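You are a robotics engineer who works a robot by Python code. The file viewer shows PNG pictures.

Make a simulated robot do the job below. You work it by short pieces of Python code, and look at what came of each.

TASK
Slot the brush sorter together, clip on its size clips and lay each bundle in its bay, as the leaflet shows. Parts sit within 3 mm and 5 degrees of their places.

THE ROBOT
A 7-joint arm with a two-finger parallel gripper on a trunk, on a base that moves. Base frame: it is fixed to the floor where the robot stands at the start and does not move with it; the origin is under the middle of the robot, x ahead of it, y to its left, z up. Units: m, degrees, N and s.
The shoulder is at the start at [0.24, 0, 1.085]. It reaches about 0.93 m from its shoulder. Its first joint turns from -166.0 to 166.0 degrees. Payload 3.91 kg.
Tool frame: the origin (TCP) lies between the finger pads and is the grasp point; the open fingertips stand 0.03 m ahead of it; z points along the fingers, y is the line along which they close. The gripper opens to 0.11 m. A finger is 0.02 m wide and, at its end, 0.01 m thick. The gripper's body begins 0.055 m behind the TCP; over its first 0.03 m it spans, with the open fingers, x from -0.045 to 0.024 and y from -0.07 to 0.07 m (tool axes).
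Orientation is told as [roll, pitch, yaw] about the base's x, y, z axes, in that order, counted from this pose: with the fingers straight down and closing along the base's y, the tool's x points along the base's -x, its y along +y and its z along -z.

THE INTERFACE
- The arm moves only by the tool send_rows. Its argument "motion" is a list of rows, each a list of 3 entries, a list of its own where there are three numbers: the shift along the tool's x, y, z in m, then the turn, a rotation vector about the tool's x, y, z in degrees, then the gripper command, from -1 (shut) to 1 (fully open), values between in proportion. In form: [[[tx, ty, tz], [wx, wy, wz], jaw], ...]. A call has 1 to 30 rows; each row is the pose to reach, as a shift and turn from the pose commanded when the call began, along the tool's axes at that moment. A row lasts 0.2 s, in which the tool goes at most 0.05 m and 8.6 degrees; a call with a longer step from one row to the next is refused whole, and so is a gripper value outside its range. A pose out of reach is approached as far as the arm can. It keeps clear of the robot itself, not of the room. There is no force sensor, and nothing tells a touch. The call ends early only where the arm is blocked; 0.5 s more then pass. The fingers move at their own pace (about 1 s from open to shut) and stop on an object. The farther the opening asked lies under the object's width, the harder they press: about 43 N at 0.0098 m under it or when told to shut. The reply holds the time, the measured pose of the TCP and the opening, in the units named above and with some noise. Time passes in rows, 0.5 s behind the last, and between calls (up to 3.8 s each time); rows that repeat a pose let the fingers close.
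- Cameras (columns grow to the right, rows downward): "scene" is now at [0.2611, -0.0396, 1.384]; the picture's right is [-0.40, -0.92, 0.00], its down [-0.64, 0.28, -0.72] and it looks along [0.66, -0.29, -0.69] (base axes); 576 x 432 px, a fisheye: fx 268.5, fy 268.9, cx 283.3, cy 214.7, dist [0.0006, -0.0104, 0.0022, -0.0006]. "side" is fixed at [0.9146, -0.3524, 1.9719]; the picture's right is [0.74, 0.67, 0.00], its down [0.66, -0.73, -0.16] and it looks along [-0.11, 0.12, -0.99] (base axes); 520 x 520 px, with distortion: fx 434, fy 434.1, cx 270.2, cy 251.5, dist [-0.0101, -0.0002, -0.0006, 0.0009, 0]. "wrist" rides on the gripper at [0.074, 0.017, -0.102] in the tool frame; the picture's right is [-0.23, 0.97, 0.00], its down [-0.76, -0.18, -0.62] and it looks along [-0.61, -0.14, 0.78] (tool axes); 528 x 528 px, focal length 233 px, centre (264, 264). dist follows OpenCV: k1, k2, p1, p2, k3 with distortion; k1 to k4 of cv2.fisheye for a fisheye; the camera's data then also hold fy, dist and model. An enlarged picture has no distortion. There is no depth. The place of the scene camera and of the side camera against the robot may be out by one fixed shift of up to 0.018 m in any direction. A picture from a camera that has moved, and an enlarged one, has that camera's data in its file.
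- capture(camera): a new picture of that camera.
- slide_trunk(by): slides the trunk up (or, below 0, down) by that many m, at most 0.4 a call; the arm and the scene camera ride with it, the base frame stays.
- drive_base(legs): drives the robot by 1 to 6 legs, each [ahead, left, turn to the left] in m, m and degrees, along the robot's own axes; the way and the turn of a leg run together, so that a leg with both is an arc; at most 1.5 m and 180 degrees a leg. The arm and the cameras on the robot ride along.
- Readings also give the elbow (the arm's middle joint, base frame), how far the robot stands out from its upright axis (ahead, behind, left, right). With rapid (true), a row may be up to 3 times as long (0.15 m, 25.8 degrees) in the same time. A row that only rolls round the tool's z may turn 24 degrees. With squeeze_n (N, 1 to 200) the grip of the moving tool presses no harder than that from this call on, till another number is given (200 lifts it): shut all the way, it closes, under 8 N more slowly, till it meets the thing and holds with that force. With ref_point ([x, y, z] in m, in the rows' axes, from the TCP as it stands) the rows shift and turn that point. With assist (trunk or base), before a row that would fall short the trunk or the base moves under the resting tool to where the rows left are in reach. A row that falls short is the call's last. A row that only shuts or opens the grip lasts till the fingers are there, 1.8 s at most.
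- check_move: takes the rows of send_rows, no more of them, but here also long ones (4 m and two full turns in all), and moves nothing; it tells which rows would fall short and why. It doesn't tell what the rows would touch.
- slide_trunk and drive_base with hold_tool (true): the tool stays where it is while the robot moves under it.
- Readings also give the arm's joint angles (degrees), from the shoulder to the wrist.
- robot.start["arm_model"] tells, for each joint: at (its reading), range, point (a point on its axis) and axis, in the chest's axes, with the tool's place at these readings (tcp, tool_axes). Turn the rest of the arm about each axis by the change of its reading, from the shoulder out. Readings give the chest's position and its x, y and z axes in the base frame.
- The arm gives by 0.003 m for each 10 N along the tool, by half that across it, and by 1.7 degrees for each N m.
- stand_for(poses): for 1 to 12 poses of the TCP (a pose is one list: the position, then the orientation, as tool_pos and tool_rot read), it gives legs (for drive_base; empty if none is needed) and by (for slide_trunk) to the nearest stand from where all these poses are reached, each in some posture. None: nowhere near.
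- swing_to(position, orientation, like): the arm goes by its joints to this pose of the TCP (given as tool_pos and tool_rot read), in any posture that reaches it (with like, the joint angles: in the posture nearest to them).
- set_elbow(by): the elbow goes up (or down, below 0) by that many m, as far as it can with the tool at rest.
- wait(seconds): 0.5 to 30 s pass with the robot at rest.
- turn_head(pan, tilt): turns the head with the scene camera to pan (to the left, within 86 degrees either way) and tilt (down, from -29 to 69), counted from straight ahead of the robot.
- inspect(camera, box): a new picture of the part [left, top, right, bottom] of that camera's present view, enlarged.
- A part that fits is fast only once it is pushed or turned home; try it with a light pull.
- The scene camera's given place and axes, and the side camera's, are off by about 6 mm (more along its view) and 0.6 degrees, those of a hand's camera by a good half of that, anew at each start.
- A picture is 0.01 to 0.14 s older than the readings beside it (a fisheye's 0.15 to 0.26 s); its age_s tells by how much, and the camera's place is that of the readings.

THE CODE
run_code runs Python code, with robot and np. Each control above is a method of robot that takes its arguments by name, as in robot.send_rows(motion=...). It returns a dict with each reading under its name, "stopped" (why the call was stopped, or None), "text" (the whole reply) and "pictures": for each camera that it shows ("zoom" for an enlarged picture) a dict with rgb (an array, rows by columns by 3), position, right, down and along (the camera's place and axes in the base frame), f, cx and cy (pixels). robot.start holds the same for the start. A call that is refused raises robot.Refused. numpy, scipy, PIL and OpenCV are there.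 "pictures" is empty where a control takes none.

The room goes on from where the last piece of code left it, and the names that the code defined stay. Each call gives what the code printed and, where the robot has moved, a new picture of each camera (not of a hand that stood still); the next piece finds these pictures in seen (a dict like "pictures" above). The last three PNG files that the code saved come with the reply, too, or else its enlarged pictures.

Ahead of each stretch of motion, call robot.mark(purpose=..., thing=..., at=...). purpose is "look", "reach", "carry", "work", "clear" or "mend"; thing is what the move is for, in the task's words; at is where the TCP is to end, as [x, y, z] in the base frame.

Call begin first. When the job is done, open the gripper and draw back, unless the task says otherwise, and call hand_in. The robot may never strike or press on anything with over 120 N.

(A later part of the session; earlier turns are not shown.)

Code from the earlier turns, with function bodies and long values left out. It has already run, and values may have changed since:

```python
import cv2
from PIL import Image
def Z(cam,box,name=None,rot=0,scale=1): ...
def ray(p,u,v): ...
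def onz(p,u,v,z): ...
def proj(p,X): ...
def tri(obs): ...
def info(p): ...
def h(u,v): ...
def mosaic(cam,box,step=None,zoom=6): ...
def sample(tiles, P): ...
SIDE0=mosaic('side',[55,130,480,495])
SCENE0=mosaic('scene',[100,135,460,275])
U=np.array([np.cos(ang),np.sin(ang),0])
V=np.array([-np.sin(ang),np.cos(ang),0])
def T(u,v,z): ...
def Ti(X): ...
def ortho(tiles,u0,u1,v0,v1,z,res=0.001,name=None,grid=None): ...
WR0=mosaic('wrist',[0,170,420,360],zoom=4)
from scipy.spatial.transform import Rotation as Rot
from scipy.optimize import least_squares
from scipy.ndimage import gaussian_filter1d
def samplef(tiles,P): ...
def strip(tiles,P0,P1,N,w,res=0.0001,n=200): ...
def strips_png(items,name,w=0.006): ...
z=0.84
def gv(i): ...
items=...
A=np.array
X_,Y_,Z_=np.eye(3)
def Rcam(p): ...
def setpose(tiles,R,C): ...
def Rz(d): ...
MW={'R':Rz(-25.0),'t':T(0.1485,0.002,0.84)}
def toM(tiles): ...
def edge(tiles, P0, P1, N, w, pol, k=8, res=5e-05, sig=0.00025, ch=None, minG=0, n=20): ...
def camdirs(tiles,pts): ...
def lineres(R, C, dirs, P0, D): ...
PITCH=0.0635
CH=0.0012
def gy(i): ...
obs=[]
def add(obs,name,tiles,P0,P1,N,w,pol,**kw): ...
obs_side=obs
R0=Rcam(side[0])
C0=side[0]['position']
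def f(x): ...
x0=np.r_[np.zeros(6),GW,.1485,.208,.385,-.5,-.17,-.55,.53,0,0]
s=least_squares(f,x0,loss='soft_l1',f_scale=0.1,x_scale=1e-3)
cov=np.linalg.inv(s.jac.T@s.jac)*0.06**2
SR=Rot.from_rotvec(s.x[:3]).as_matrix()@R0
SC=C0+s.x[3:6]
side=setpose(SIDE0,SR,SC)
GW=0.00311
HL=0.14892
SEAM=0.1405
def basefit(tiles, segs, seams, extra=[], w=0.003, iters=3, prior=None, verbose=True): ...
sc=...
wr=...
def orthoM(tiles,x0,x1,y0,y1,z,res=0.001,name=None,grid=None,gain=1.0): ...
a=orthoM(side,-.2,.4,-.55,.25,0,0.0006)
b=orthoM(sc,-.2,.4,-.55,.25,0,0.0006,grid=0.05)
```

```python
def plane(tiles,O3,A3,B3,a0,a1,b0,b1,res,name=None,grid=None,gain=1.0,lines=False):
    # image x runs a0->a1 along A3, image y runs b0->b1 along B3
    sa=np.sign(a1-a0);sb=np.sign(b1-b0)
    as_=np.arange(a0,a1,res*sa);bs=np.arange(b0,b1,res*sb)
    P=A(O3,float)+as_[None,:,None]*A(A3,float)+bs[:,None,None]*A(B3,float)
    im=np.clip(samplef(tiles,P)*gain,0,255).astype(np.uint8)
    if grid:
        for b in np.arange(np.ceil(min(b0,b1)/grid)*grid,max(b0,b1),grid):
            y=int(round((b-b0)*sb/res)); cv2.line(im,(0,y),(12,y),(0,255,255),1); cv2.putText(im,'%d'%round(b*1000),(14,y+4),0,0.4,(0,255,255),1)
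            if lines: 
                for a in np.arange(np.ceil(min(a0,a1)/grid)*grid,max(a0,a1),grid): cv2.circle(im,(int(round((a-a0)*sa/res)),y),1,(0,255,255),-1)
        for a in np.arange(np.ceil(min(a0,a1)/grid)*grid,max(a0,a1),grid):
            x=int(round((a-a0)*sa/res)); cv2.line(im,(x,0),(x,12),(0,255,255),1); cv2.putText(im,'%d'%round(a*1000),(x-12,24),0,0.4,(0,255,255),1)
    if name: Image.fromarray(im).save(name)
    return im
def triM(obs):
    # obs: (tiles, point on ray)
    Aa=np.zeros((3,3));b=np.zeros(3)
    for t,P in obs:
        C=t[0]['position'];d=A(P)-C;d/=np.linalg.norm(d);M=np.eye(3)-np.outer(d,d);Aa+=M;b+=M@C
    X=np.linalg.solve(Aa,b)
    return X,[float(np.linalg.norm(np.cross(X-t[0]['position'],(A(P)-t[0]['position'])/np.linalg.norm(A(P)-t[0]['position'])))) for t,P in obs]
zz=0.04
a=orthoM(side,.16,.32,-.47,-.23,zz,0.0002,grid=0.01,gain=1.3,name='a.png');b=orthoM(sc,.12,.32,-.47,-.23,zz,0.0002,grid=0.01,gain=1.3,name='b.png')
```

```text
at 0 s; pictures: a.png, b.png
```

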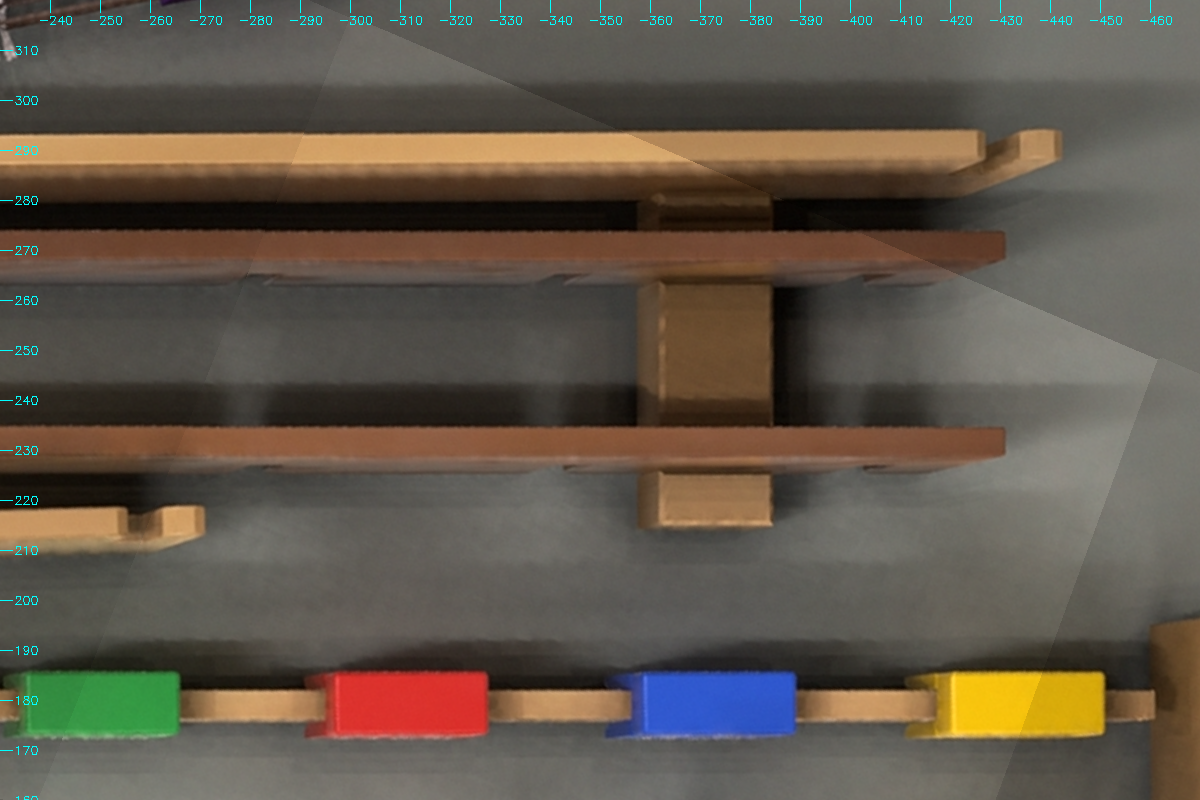

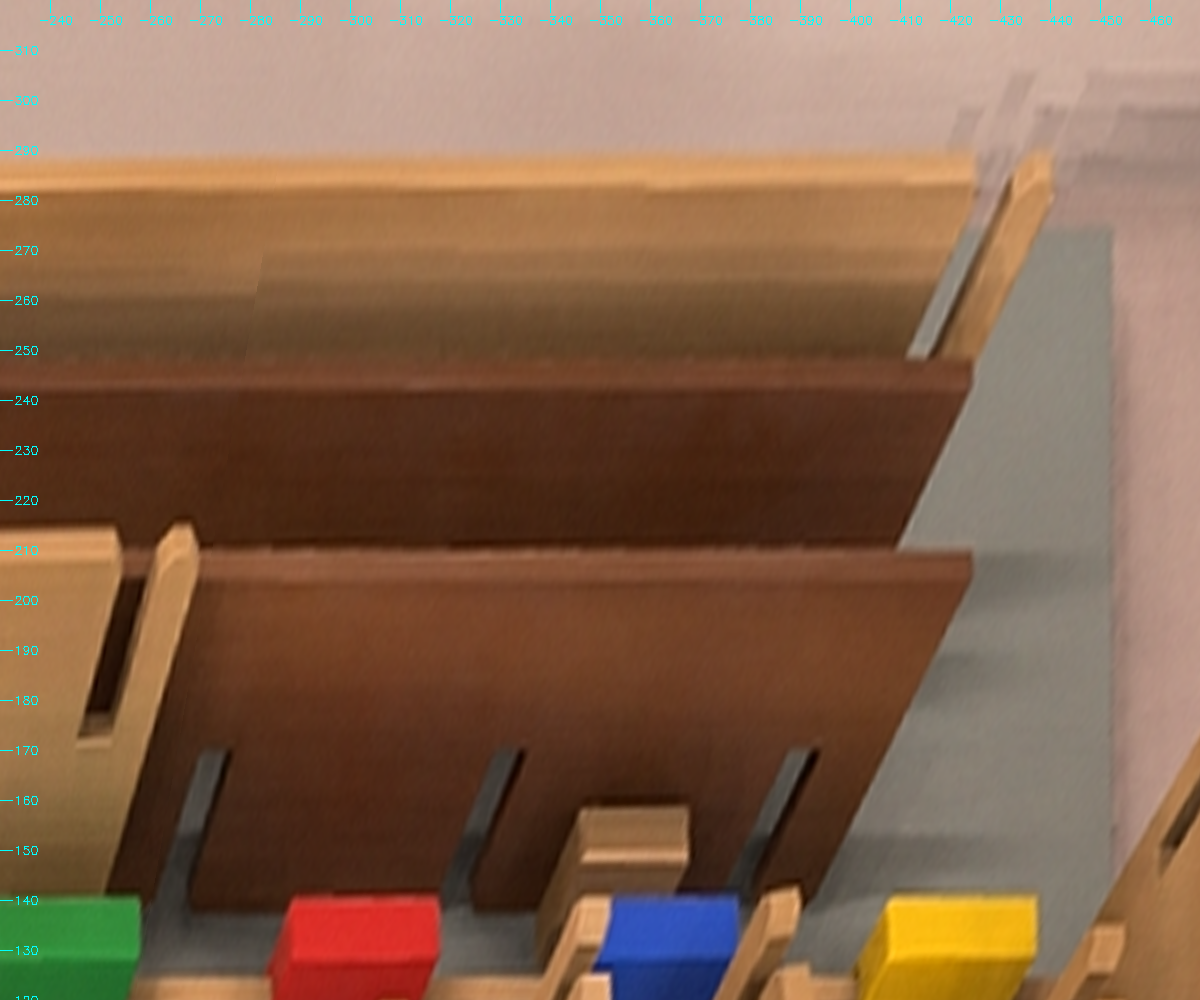

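```python
def pa(px,py,x1=.32,y1=-.23,res=.0002,z=.04): return A([x1-py*res,y1-px*res,z])
print('div far-top corner',triM([(side,pa(978,130)),(sc,pa(968,155))]))
print('div2 far-top',triM([(side,pa(120,507)),(sc,pa(113,528))]))
print('rail2 far-top corner',triM([(side,pa(1004,231)),(sc,pa(972,360))]))
print('rail1 far-top corner',triM([(side,pa(1004,427)),(sc,pa(972,551))]))
print('rail1 near-top corner',triM([(side,pa(1004,456)),(sc,pa(971,578))]))
print('red far-top R',triM([(side,pa(487,672)),(sc,pa(437,897))]))
print('yellow far-top R',triM([(side,pa(1104,672)),(sc,pa(1036,897))]))
print('yellow far-top L',triM([(side,pa(955,672)),(sc,pa(889,897))]))
plane(sc,[0.229,0,0],Y_,Z_,-.23,-.47,0.06,-0.04,0.0002,'a.png',0.01,1.5,True)
plane(sc,[0.1725,0,0],Y_,Z_,-.08,-.32,0.06,-0.04,0.0002,'b.png',0.01,1.3,True)
plane(sc,[0.2105,0,0],Y_+X_*-0.031,Z_,-.1,-.34,0.06,-0.04,0.0002,'c.png',0.01,1.3,True);
```

```text
div far-top corner (array([ 0.29449739, -0.42635164,  0.03683356]), [0.0002988856332303418, 0.00029888563323037545])
div2 far-top (array([ 0.21884256, -0.25414565,  0.03718427]), [0.0003504806490762902, 0.00035048064907627636])
rail2 far-top corner (array([ 0.27572857, -0.43695453,  0.02297492]), [0.00038602304928406965, 0.0003860230492840971])
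rail1 far-top corner (array([ 0.23590406, -0.43683751,  0.02319101]), [0.0003434546240049173, 0.00034345462400500607])
rail1 near-top corner (array([ 0.2300314 , -0.43662973,  0.02339577]), [0.00020739658457030882, 0.00020739658457026846])
red far-top R (array([ 0.18683208, -0.33532111,  0.00740306]), [2.3579911476199363e-05, 2.3579911476149286e-05])
yellow far-top R (array([ 0.18676658, -0.46264485,  0.00742262]), [0.00022058569464874443, 0.00022058569464875795])
yellow far-top L (array([ 0.1868442 , -0.43167259,  0.00739959]), [6.55800485744363e-05, 6.558004857453837e-05])
at 0 s; pictures: a.png, b.png, c.png
```

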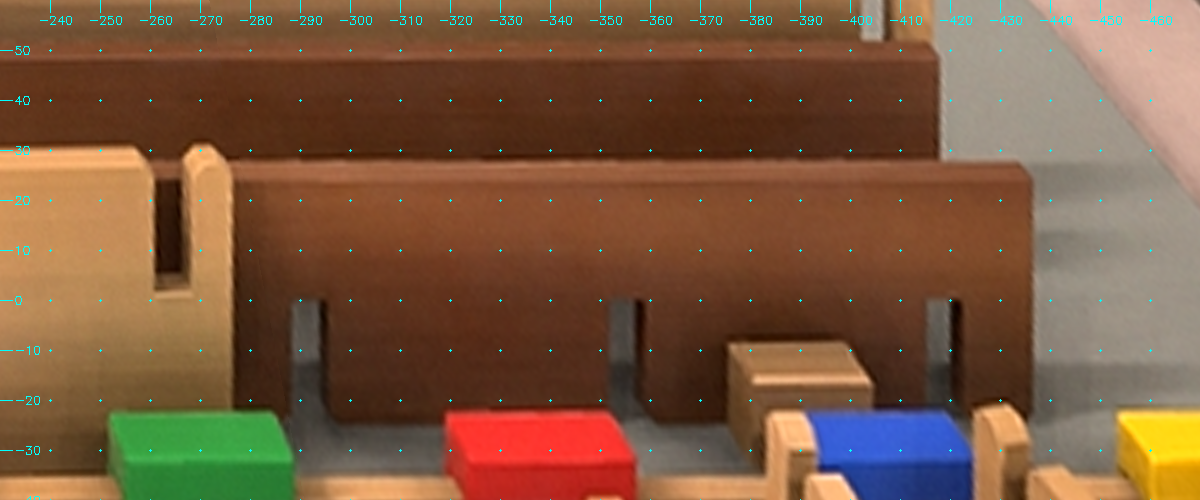

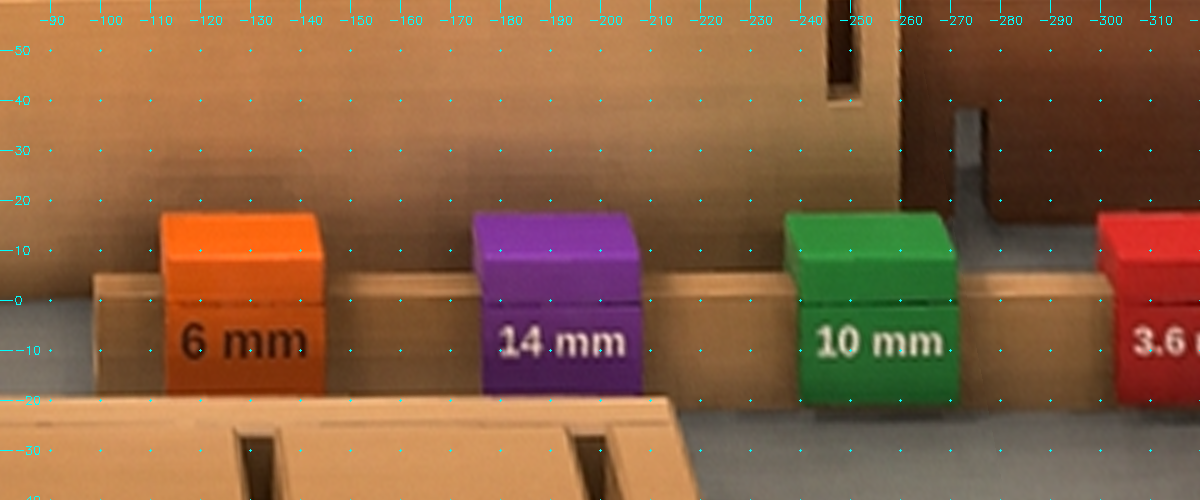

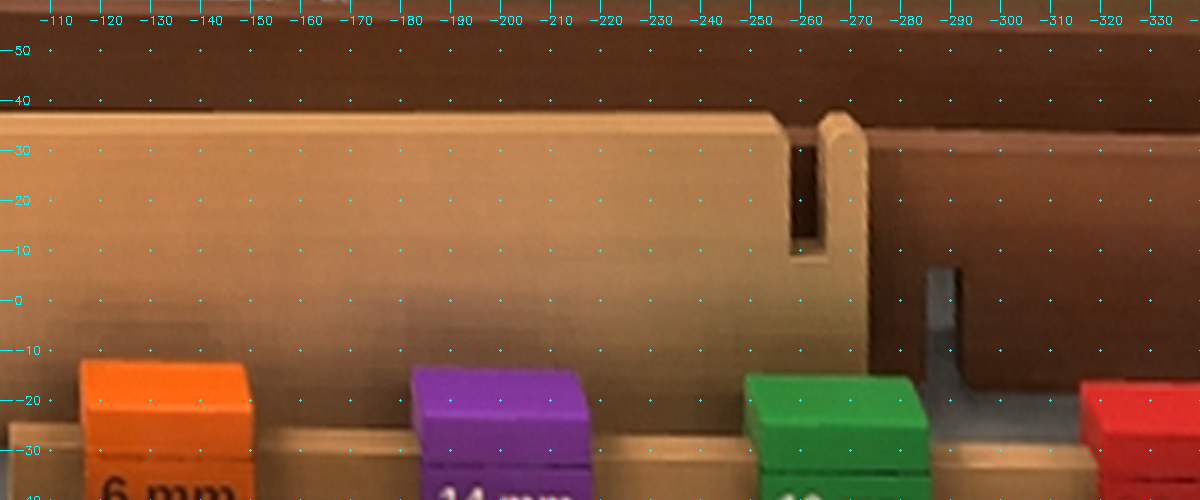

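```python
ZD=0.037
orthoM(side,-.17,.22,-.53,-.27,ZD,0.0003,grid=0.01,gain=1.3,name='a.png')
s3=Z('side',[0,250,200,520],'b.png',scale=2)
s4=Z('scene',[390,0,576,300],'c.png',scale=2)
```

```text
at 0 s; pictures: a.png, b.png, c.png
```

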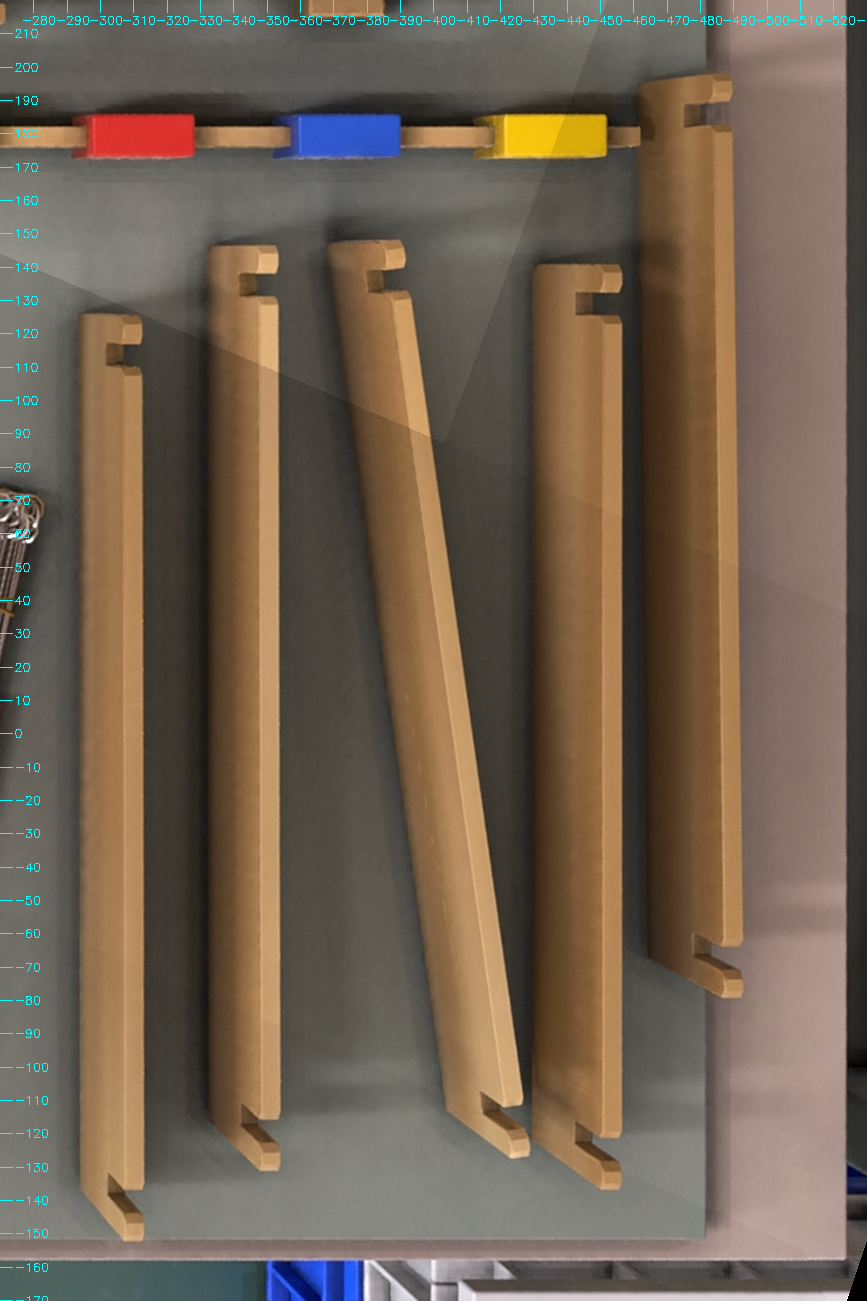

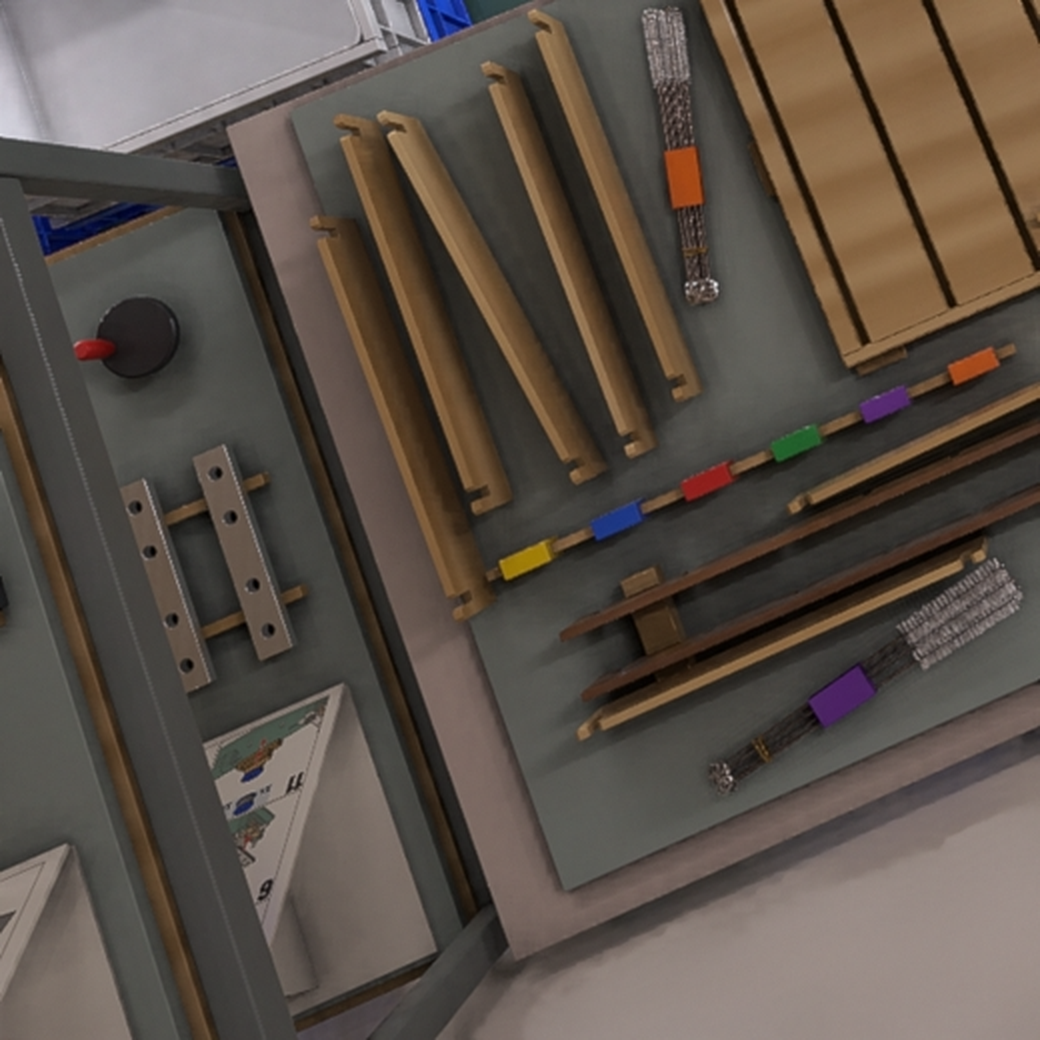

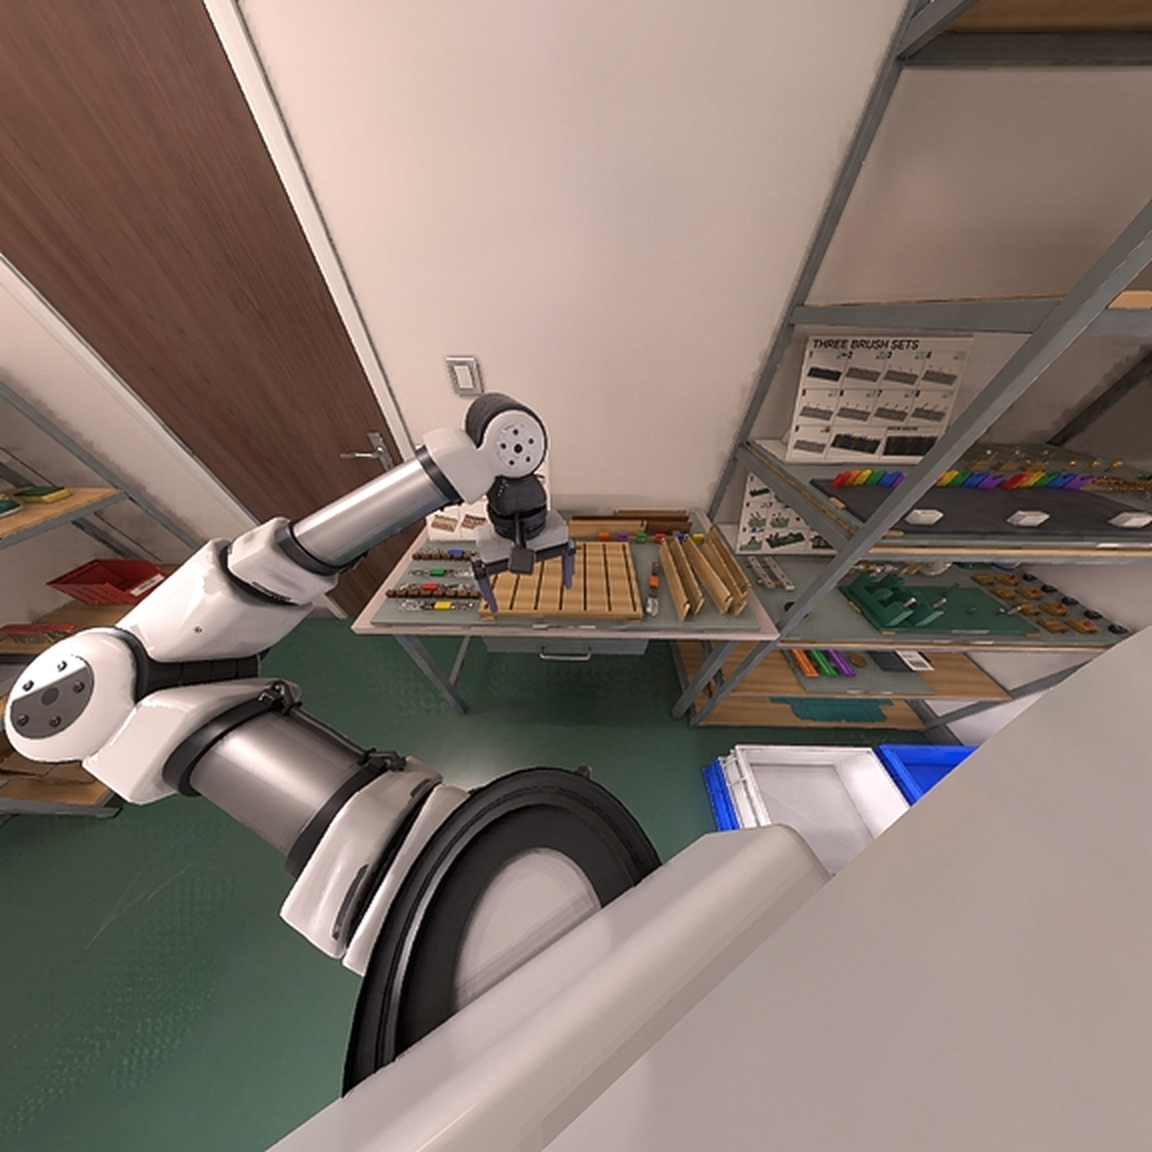

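```python
s3m=setpose([s3],SR,SC)[0]; s4m=setpose([s4],Rcam(sc[0]),sc[0]['position'])[0]
def az(p,q): d=ray(p,*h(*q)); return d[:2]/np.linalg.norm(d[:2])
def isect(C1,d1,C2,d2):
    t=np.linalg.solve(np.c_[d1,-d2],(C2-C1)[:2]); return C1[:2]+d1*t[0]
for qa in [(100,151),(100,195)]:
    for qb in [(900,480),(915,515)]:
        print(qa,qb,isect(SC,az(s3m,qa),sc[0]['position'],az(s4m,qb)).round(3))
def ony(p,q,y): d=ray(p,*h(*q)); return p['position']+d*(y-p['position'][1])/d[1]
for y in (-.57,-.585,-.6):
    print(y,[ony(s3m,q,y).round(3) for q in [(22,185),(297,1035),(235,205),(485,905)]],[ony(s4m,q,y).round(3) for q in [(738,458),(835,555),(790,323),(1030,333)]])
# divider poses
def fitbar(tiles,c,yaw,z,L=0.2776,t=0.006,w=0.002,verbose=True,span=0.115):
    c=A(c,float)
    for it in range(3):
        D=A([np.cos(np.radians(yaw)),np.sin(np.radians(yaw)),0]);N=np.cross(Z_,D)
        c3=A([c[0],c[1],z]); sg=-np.sign((tiles[0]['position']-c3)@N)   # silhouette side
        e=edge(tiles,c3-D*span+N*sg*t/2,c3+D*span+N*sg*t/2,N,w,0,k=10)
        tt=A([(x[0]-c3)@D for x in e]);ss=A([x[1] for x in e])
        s=least_squares(lambda q:(q[0]+q[1]*tt-ss)*1e3,[0,0],loss='cauchy',f_scale=0.1,x_scale=1e-3)
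        c=c+N[:2]*s.x[0];yaw+=np.degrees(s.x[1]);w=0.001
    if verbose: print('res',s.fun.round(2))
    return c,yaw
DIV={}
for k,c,yaw in [(1,(-.0135,-.310),0),(2,(.008,-.3508),0),(3,(.0105,-.4065),8),(4,(.002,-.4536),0),(5,(.0595,-.4883),.7),(6,(.2117,-.132),91.8),(7,(.2905,-.304),90.3)]:
    DIV[k]=fitbar(side,c,yaw,ZD);print(k,DIV[k])
ims=[]
for k in DIV:
    c,yaw=DIV[k];D=A([np.cos(np.radians(yaw)),np.sin(np.radians(yaw)),0]);N=np.cross(Z_,D)
    ims.append(np.hstack([plane(side,[c[0],c[1],ZD],D,N,a0,a0+.03,.006,-.006,0.00006,grid=0.002,gain=1.5,lines=True) for a0 in (-.146,.116)]))
Image.fromarray(np.vstack(ims)).save('a.png')
```

```text
(100, 151) (900, 480) [-0.146 -0.554]
(100, 151) (915, 515) [-0.171 -0.598]
(100, 195) (900, 480) [-0.128 -0.576]
(100, 195) (915, 515) [-0.153 -0.623]
-0.57 [array([-0.127, -0.57 ,  0.201]), array([ 0.349, -0.57 ,  0.202]), array([-0.126, -0.57 , -0.046]), array([ 0.38 , -0.57 , -0.058])] [array([ 0.355, -0.57 ,  0.199]), array([-0.135, -0.57 ,  0.188]), array([ 0.375, -0.57 ,  0.526]), array([-0.134, -0.57 ,  0.526])]
-0.585 [array([-0.135, -0.585,  0.173]), array([ 0.355, -0.585,  0.175]), array([-0.134, -0.585, -0.081]), array([ 0.387, -0.585, -0.093])] [array([ 0.382, -0.585,  0.189]), array([-0.122, -0.585,  0.178]), array([ 0.402, -0.585,  0.525]), array([-0.122, -0.585,  0.526])]
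-0.6 [array([-0.143, -0.6  ,  0.146]), array([ 0.361, -0.6  ,  0.147]), array([-0.142, -0.6  , -0.115]), array([ 0.394, -0.6  , -0.128])] [array([ 0.408, -0.6  ,  0.179]), array([-0.11 , -0.6  ,  0.168]), array([ 0.428, -0.6  ,  0.525]), array([-0.109, -0.6  ,  0.526])]
res [-0.02 -0.02 -0.    0.02  0.02  0.02  0.01 -0.   -0.01 -0.02]
1 (array([-0.0135    , -0.30986111]), np.float64(0.13360462435596732))
res [ 0.02 -0.   -0.01 -0.01 -0.    0.   -0.    0.    0.    0.  ]
2 (array([ 0.008     , -0.35067927]), np.float64(0.1430478809343435))
res [-0.01 -0.01 -0.01  0.    0.01  0.01  0.02  0.02 -0.01 -0.03]
3 (array([ 0.01057618, -0.40704202]), np.float64(7.994916153271066))
res [ 0.01 -0.    0.01  0.    0.   -0.02 -0.02 -0.02  0.04  0.01]
4 (array([ 0.002    , -0.4534759]), np.float64(-0.017619553363162916))
res [-0.02 -0.01 -0.01 -0.    0.01  0.04  0.04  0.02 -0.01 -0.08]
5 (array([ 0.05949867, -0.48819105]), np.float64(0.7343506787064634))
res [-0.01 -0.02 -0.    0.01  0.02  0.05 -0.   -0.07  0.01 -0.  ]
6 (array([ 0.21244813, -0.13197649]), np.float64(91.63142028264724))
res [ 0.04  0.05 -0.02 -0.13 -0.14 -0.07  0.05  0.03  0.01  0.  ]
7 (array([ 0.29086141, -0.30399811]), np.float64(90.29293239622201))
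at 0 s; pictures: a.png
```

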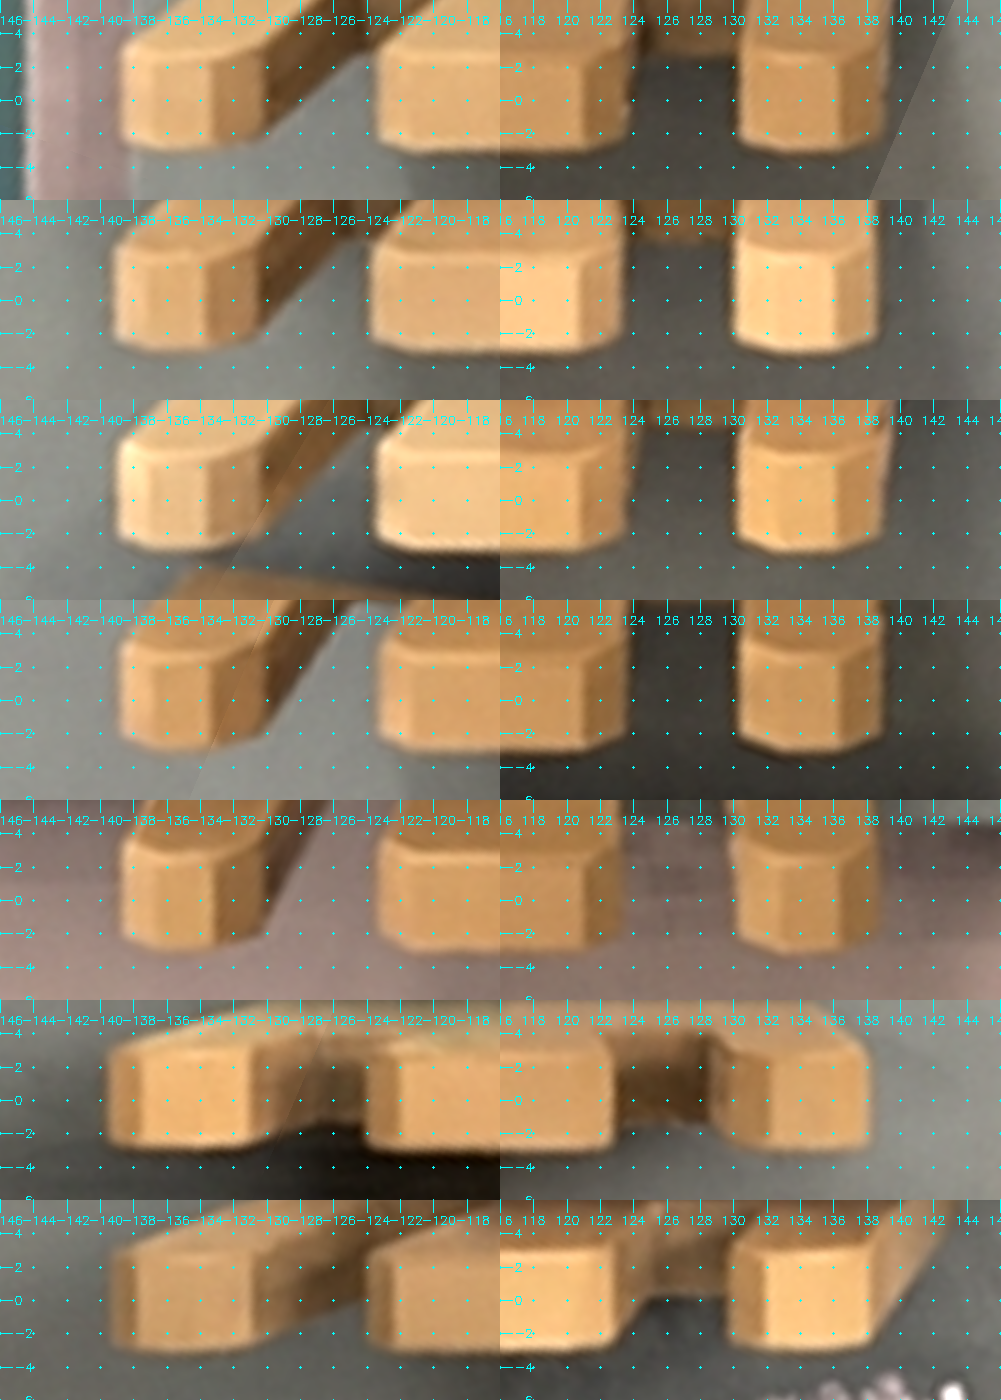

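```python
for k,d in {1:-.25,2:-.65,3:-.3,4:-.2,5:-.35,6:-.9,7:-.95}.items():
    c,yaw=DIV[k];DIV[k]=(c+A([np.cos(np.radians(yaw)),np.sin(np.radians(yaw))])*d*1e-3,yaw)
print(DIV)
GS0=mosaic('side',[170,20,290,160]); GS0=setpose(GS0,SR,SC)
GC0=mosaic('scene',[170,50,300,215]); GC0=setpose(GC0,Rcam(sc[0]),sc[0]['position'])
RD=np.diag([-1.,1,-1])
def Rtool(rpy): return Rot.from_euler('xyz',rpy,degrees=True).as_matrix()@RD
# nominal mount from the start
Rt0=A(robot.start['arm_model']['tool_axes']).T; pt0=A(robot.start['tool_pos'])
print(Rt0.T@Rcam(WR0[0]),Rt0.T@(WR0[0]['position']-pt0))
Rm0=Rt0.T@Rcam(WR0[0]); tm0=Rt0.T@(WR0[0]['position']-pt0)
RtM=Rcam(wr[0])@Rm0.T; ptM=wr[0]['position']-RtM@tm0
print(ptM,Rot.from_matrix(RtM@RD).as_euler('xyz',degrees=True))
a=plane(GS0,ptM+RtM[:,0]*-0.01,RtM[:,1],RtM[:,2],-.11,.11,-.25,.05,0.0003,grid=0.02,gain=1.5,lines=True)
b=plane(GC0+sc,ptM+RtM[:,0]*0.01,RtM[:,1],RtM[:,2],-.11,.11,-.25,.05,0.0003,grid=0.02,gain=1.3,lines=True)
Image.fromarray(np.hstack([a,b])).save('a.png')
Z('side',[185,30,275,160],'b.png',scale=2);
```

```text
{1: (array([-0.01375  , -0.3098617]), np.float64(0.13360462435596732)), 2: (array([ 0.00735   , -0.35068089]), np.float64(0.1430478809343435)), 3: (array([ 0.01027909, -0.40708374]), np.float64(7.994916153271066)), 4: (array([ 0.0018    , -0.45347584]), np.float64(-0.017619553363162916)), 5: (array([ 0.0591487 , -0.48819553]), np.float64(0.7343506787064634)), 6: (array([ 0.21247375, -0.13287612]), np.float64(91.63142028264724)), 7: (array([ 0.29086627, -0.3049481 ]), np.float64(90.29293239622201))}
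[[-2.27022711e-01 -7.60874072e-01 -6.07891039e-01]
 [ 9.73889174e-01 -1.76828633e-01 -1.42378688e-01]
 [ 8.39602612e-04 -6.24341695e-01  7.81151025e-01]] [ 0.07556361  0.01809172 -0.10322811]
[-0.28407117  0.02816848  0.24538554] [ 0.07675096  0.37632748 24.75138034]
at 0 s; pictures: a.png, b.png
```

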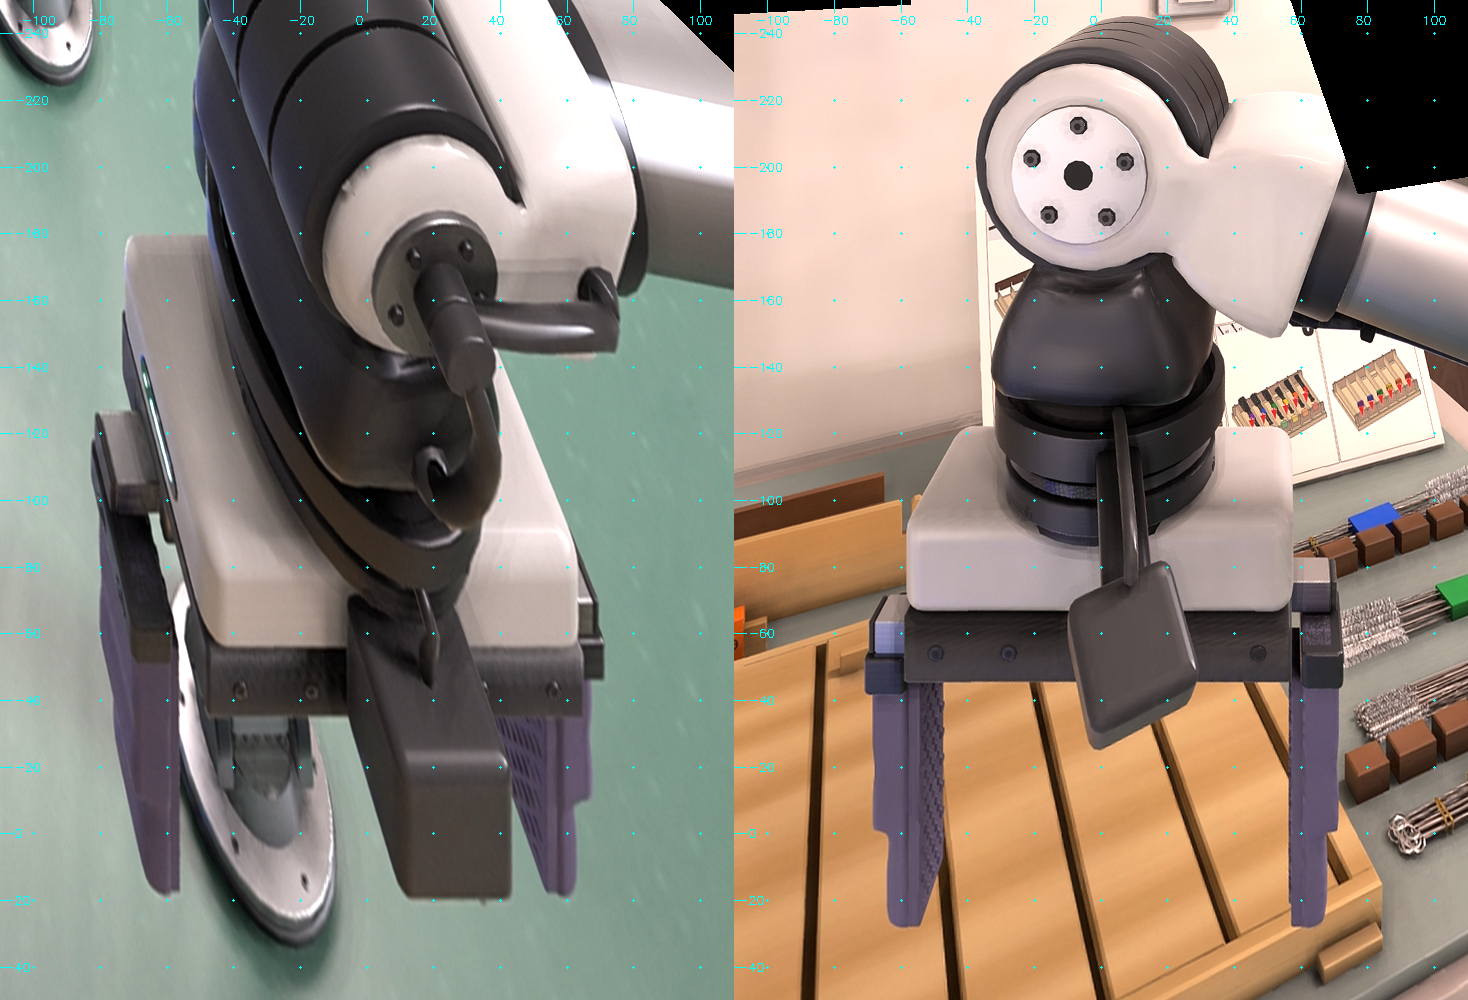

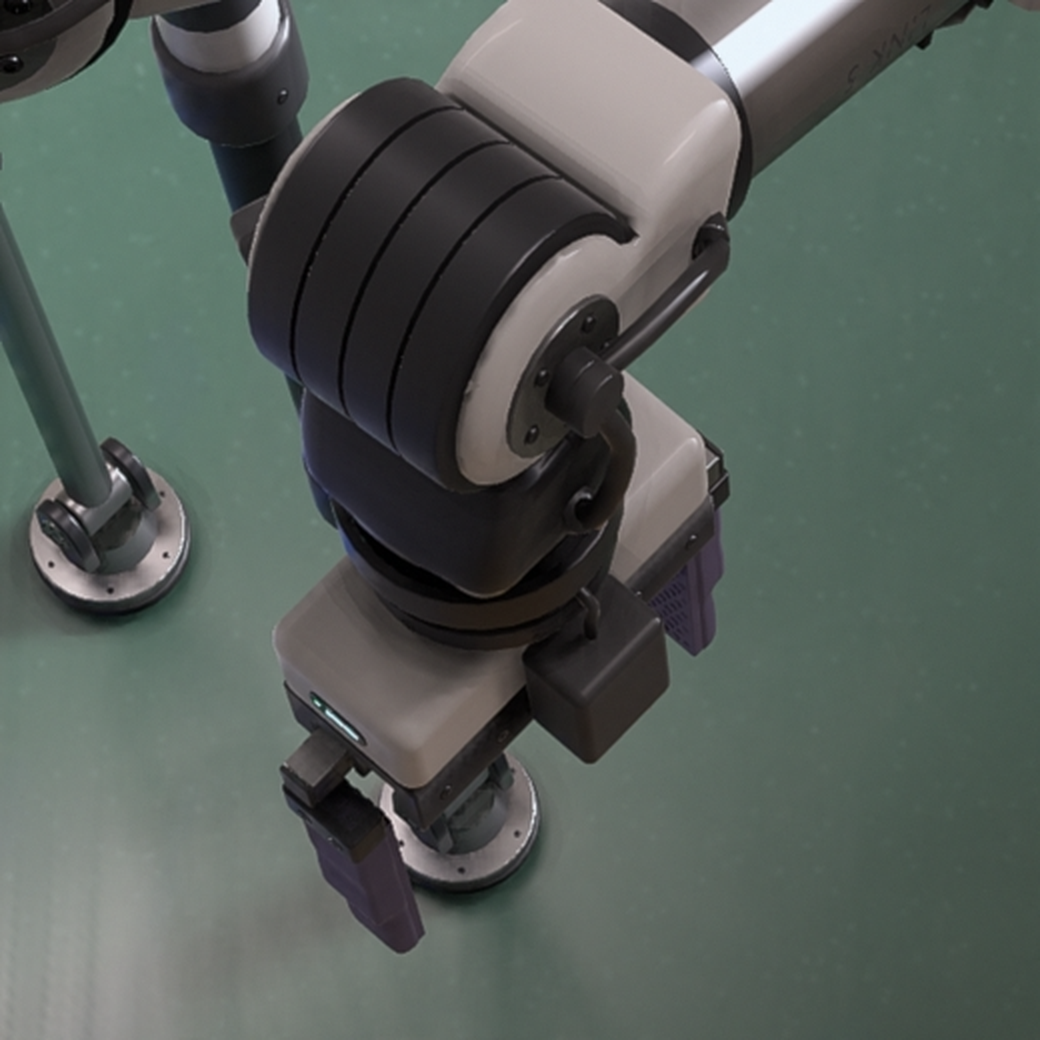

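```python
MW={'R':Rz(-24.9),'t':A([0.7961,-0.2259,0.8427])}
def W(p): return MW['R']@A(p,float)+MW['t']
def pose_list(p,yaw): return [*W(p).round(4).tolist(),0,0,yaw-24.9]
ps=[pose_list([.291,-.305,.055],-90),pose_list([.291,-.305,.12],-90),pose_list([.059,-.488,.055],0),pose_list([0,.19,.065],0),pose_list([-.127,-.159,.07],-90),pose_list([-.127,.159,.07],-90),pose_list([.18,-.447,.025],-90),pose_list([.127,0,.06],-90)]
print(robot.stand_for(poses=ps)['text'])
ps2=ps+[pose_list([.34,-.29,.01],-90),pose_list([.1,.35,.01],-90)]
print(robot.stand_for(poses=ps2)['text'])
AM=robot.start['arm_model']
def fk(q):
    Rr=np.eye(3);t=np.zeros(3);pts=[]
    for i in range(7):
        ax=A(AM['axis'][i]);ax/=np.linalg.norm(ax);p=A(AM['point'][i])
        pts.append(Rr@p+t)
        Ri=Rot.from_rotvec(ax*np.radians(q[i]-AM['at'][i])).as_matrix()
        t=t+Rr@(p-Ri@p);Rr=Rr@Ri
    return Rr@A(AM['tcp'])+t,Rr@A(AM['tool_axes']).T,pts
def ik(p,R,q0,elz=None):
    lo=A(AM['range'])[:,0];hi=A(AM['range'])[:,1]
    def f(q):
        P,Rr,pts=fk(q)
        r=[(P-p)*1000,Rot.from_matrix(Rr@R.T).as_rotvec()*300,(q-q0)*0.003]
        if elz is not None: r.append([(pts[3][2]-elz)*10])
        return np.concatenate(r)
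    s=least_squares(f,np.clip(q0,lo+.1,hi-.1),bounds=(lo,hi));return s.x,np.linalg.norm(s.fun[:6]),fk(s.x)[2][3]
chestM=A([-.62+.14,-.17,1.085-.8427])
for p,yaw in [([.291,-.305,.055],-90),([.291,-.305,.055],90),([.059,-.488,.055],0),([0,.19,.065],0),([-.127,-.159,.07],-90),([-.127,-.159,.07],90),([-.127,.159,.07],-90),([-.127,.159,.07],90),([.18,-.447,.025],-90),([.18,-.447,.025],90),([.127,0,.06],-90)]:
    q,e,el=ik(A(p)-chestM,Rtool([0,0,yaw]),A(AM['at']),0.07);print(p,yaw,q.round(0),round(e,2),(el+chestM).round(2))
```

```text
legs: [[0.225, -0.15, 0.0], [0.0, 0.0, -30.0]]
by: -0.2
legs: [[0.375, -0.075, 0.0], [0.0, 0.0, -15.0]]
by: -0.2
[0.291, -0.305, 0.055] -90 [-14. 124. 139.  99.  93.  34. 172.] 187.12 [-0.07 -0.12  0.42]
[0.291, -0.305, 0.055] 90 [-10. 103. 117.  49.  62.  80.  57.] 0.0 [-0.03 -0.14  0.31]
[0.059, -0.488, 0.055] 0 [-10. 102.  99.  94.  79.  81.  98.] 0.0 [-0.03 -0.14  0.31]
[0, 0.19, 0.065] 0 [-93.  90.  86.  99.  90.  94. 172.] 8.24 [-0.36  0.19  0.24]
[-0.127, -0.159, 0.07] -90 [-57.  76.  75. 147.  81. 115. 172.] 75.44 [-0.16  0.11  0.17]
[-0.127, -0.159, 0.07] 90 [-77. 101.  86. 147.  79.  84.  20.] 13.9 [-0.27  0.17  0.31]
[-0.127, 0.159, 0.07] -90 [-82.  90.  85. 147.  90. 115. 172.] 300.53 [-0.29  0.18  0.24]
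[-0.127, 0.159, 0.07] 90 [-113.  101.   91.  121.   81.   83.   83.] 0.0 [-0.49  0.17  0.31]
[0.18, -0.447, 0.025] -90 [-12. 107. 111.  97.  90.  66. 172.] 120.7 [-0.03 -0.13  0.33]
[0.18, -0.447, 0.025] 90 [ -7. 103. 111.  72.  71.  75.  30.] 0.0 [-0.02 -0.16  0.31]
[0.127, 0, 0.06] -90 [-54. 124. 139. 120. 127.  26. 172.] 192.5 [-0.18  0.07  0.42]
at 0 s; pictures: scene, wrist, side
```

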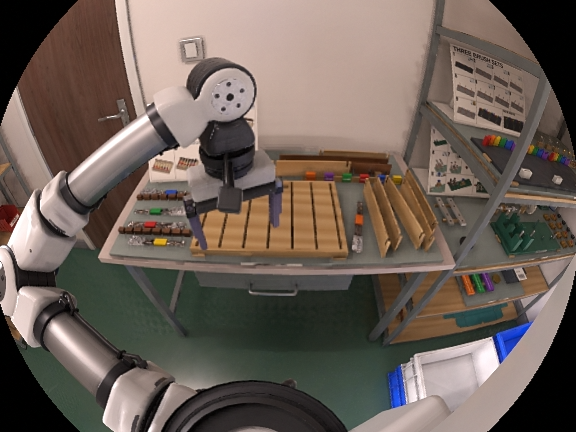

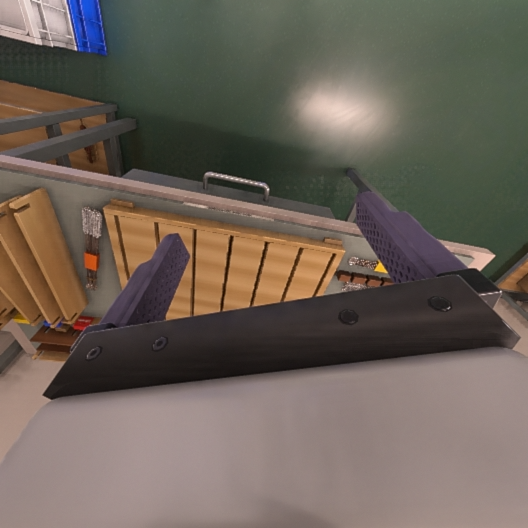

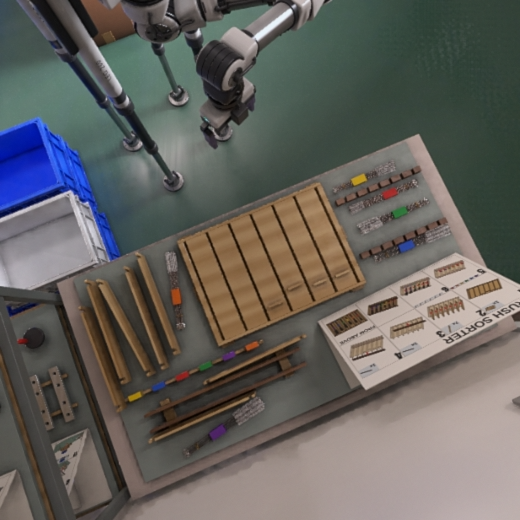

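```python
for e in (2,20,40,60,100,130,140,147):
    q=A(AM['at']).copy();q[3]=e;pts=fk(q)[2];print(e,np.linalg.norm(pts[5]-pts[1]).round(3))
for ax,ay in [(-.645,-.2),(-.65,-.17)]:
  chestM=A([ax+.14,ay,1.085-.8427]);print(ax,ay)
  for p,yaw in [([.291,-.305,.055],90),([.291,-.305,.12],90),([.059,-.488,.055],180),([-.014,-.31,.055],180),([0,.19,.065],180),([0,-.19,.065],180),([-.127,-.159,.07],90),([-.127,-.159,.11],90),([-.127,.159,.07],90),([.18,-.447,.025],90),([.127,0,.06],90),([.34,-.29,.01],90),([.1,.35,.01],90)]:
    q0=A(AM['at']).copy();q0[6]=0
    q,e,el=ik(A(p)-chestM,Rtool([0,0,yaw]),q0,0.07);print(p,yaw,q.round(0),round(e,2),(el+chestM).round(2))
```

```text
2 0.721
20 0.721
40 0.701
60 0.659
100 0.517
130 0.368
140 0.313
147 0.272
-0.645 -0.2
[0.291, -0.305, 0.055] 90 [ -6. 103. 127.  38.  52.  80.  67.] 0.0 [-0.05 -0.19  0.3 ]
[0.291, -0.305, 0.12] 90 [ -8. 102. 107.  34.  69.  91.  65.] 0.0 [-0.05 -0.18  0.31]
[0.059, -0.488, 0.055] 180 [-14. 102.  99.  93.  78.  81. -77.] 0.0 [-0.05 -0.15  0.31]
[-0.014, -0.31, 0.055] 180 [-46. 101.  93. 123.  82.  81. -76.] 0.0 [-0.13  0.03  0.31]
[0, 0.19, 0.065] 180 [-88. 102.  98.  89.  78.  82.   1.] 0.0 [-0.36  0.15  0.31]
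[0, -0.19, 0.065] 180 [-63. 101.  92. 123.  81.  82. -59.] 0.0 [-0.21  0.1   0.31]
[-0.127, -0.159, 0.07] 90 [-82. 101.  86. 145.  81.  83.  27.] 0.0 [-0.32  0.14  0.31]
[-0.127, -0.159, 0.11] 90 [-82. 100.  78. 144.  74.  89.  27.] 0.0 [-0.32  0.15  0.31]
[-0.127, 0.159, 0.07] 90 [-109.  101.   93.  113.   81.   83.   87.] 0.0 [-0.49  0.15  0.31]
[0.18, -0.447, 0.025] 90 [ -9. 103. 112.  68.  69.  75.  35.] 0.0 [-0.05 -0.18  0.31]
[0.127, 0, 0.06] 90 [-64. 102.  99.  88.  78.  81.  68.] 0.0 [-0.22  0.1   0.31]
[0.34, -0.29, 0.01] 90 [  2.  86.  73.  11. 107.  87.  78.] 22.69 [-0.05 -0.24  0.23]
[0.1, 0.35, 0.01] 90 [-53.  86.  74.  11. 106.  87. 132.] 19.62 [-0.16  0.07  0.23]
-0.65 -0.17
[0.291, -0.305, 0.055] 90 [  1. 103. 138.  30.  42.  80.  69.] 0.01 [-0.05 -0.2   0.29]
[0.291, -0.305, 0.12] 90 [ -0. 102. 115.  24.  63.  91.  68.] 0.0 [-0.05 -0.2   0.3 ]
[0.059, -0.488, 0.055] 180 [ -9. 102. 100.  88.  77.  81. -77.] 0.0 [-0.06 -0.15  0.31]
[-0.014, -0.31, 0.055] 180 [-40. 102.  94. 120.  82.  81. -79.] 0.0 [-0.12  0.03  0.31]
[0, 0.19, 0.065] 180 [-87. 102.  97.  93.  79.  82.  -4.] 0.0 [-0.36  0.18  0.31]
[0, -0.19, 0.065] 180 [-58. 101.  92. 122.  81.  82. -63.] 0.0 [-0.19  0.11  0.31]
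[-0.127, -0.159, 0.07] 90 [-75. 101.  86. 145.  81.  83.  21.] 0.0 [-0.29  0.16  0.31]
[-0.127, -0.159, 0.11] 90 [-76. 100.  78. 144.  74.  89.  21.] 0.0 [-0.29  0.16  0.31]
[-0.127, 0.159, 0.07] 90 [-108.  101.   92.  117.   81.   83.   82.] 0.0 [-0.49  0.18  0.31]
[0.18, -0.447, 0.025] 90 [ -3. 103. 115.  63.  66.  75.  36.] 0.0 [-0.05 -0.18  0.31]
[0.127, 0, 0.06] 90 [-61. 102.  99.  89.  78.  81.  64.] 0.0 [-0.21  0.12  0.31]
[0.34, -0.29, 0.01] 90 [  4.  86.  75.  11. 106.  86.  76.] 30.23 [-0.05 -0.23  0.23]
[0.1, 0.35, 0.01] 90 [-51.  87.  80.  11. 101.  88. 130.] 4.5 [-0.16  0.09  0.23]
at 0 s; pictures: none, as the robot has not moved
```

```python
tgt=W([-.622,-.18,0])[:2]-A([0.001,0.0005]); th=np.radians(-24.9)
leg=Rz(-np.degrees(th/2))[:2,:2]@tgt/(np.sin(th/2)/(th/2))
print(tgt,leg)
LOG=[]
def rd(r):
    return {k:r[k] for k in r if k not in('pictures','text')}
robot.mark(purpose='reach',thing='dividers of the brush sorter',at=[round(float(x),3) for x in W([-.072,-.261,.245])])
r=robot.drive_base(legs=[[round(float(leg[0]),4),round(float(leg[1]),4),-24.9]]);print(r['text']);LOG.append(rd(r))
r=robot.turn_head(pan=8,tilt=54);print(r['text']);LOG.append(rd(r))
```

```text
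[ 0.15513218 -0.12778365] [ 0.18044941 -0.09205691]
t: 2.0
tool_pos: [0.6167, -0.4351, 1.0887]
tool_rot: [0.0, -0.1, -25.1]
width: 0.1101
joint angles: [-49.7, 98.9, 57.4, 127.5, 61.8, 109.2, 94.8]
elbow: [0.7045, -0.1094, 1.1609]
trunk travel left (down, up): [-0.6, 0.082]
robot x, y, heading: [0.1521, -0.1287, -25.3]
stands out: [0.595, 0.34, 0.34, 0.34]
chest position: [0.2807, -0.1877, 1.0847]
chest axes: [[0.9056, -0.4242, -0.0002], [0.4242, 0.9056, 0.0002], [0.0001, -0.0002, 1.0]]
head pan, tilt: [-23.5, 43.9]
t: 3.4
tool_pos: [0.6168, -0.4355, 1.0888]
tool_rot: [0.0, -0.1, -25.1]
width: 0.1101
joint angles: [-49.7, 98.9, 57.4, 127.5, 61.8, 109.2, 94.8]
elbow: [0.7064, -0.1104, 1.1599]
trunk travel left (down, up): [-0.6, 0.082]
robot x, y, heading: [0.1525, -0.1291, -25.3]
stands out: [0.595, 0.34, 0.34, 0.34]
chest position: [0.2809, -0.1879, 1.0847]
chest axes: [[0.9054, -0.4245, 0.0], [0.4245, 0.9054, 0.0], [0.0, 0.0, 1.0]]
head pan, tilt: [7.9, 53.9]
at 3 s; pictures: scene, wrist, side
```

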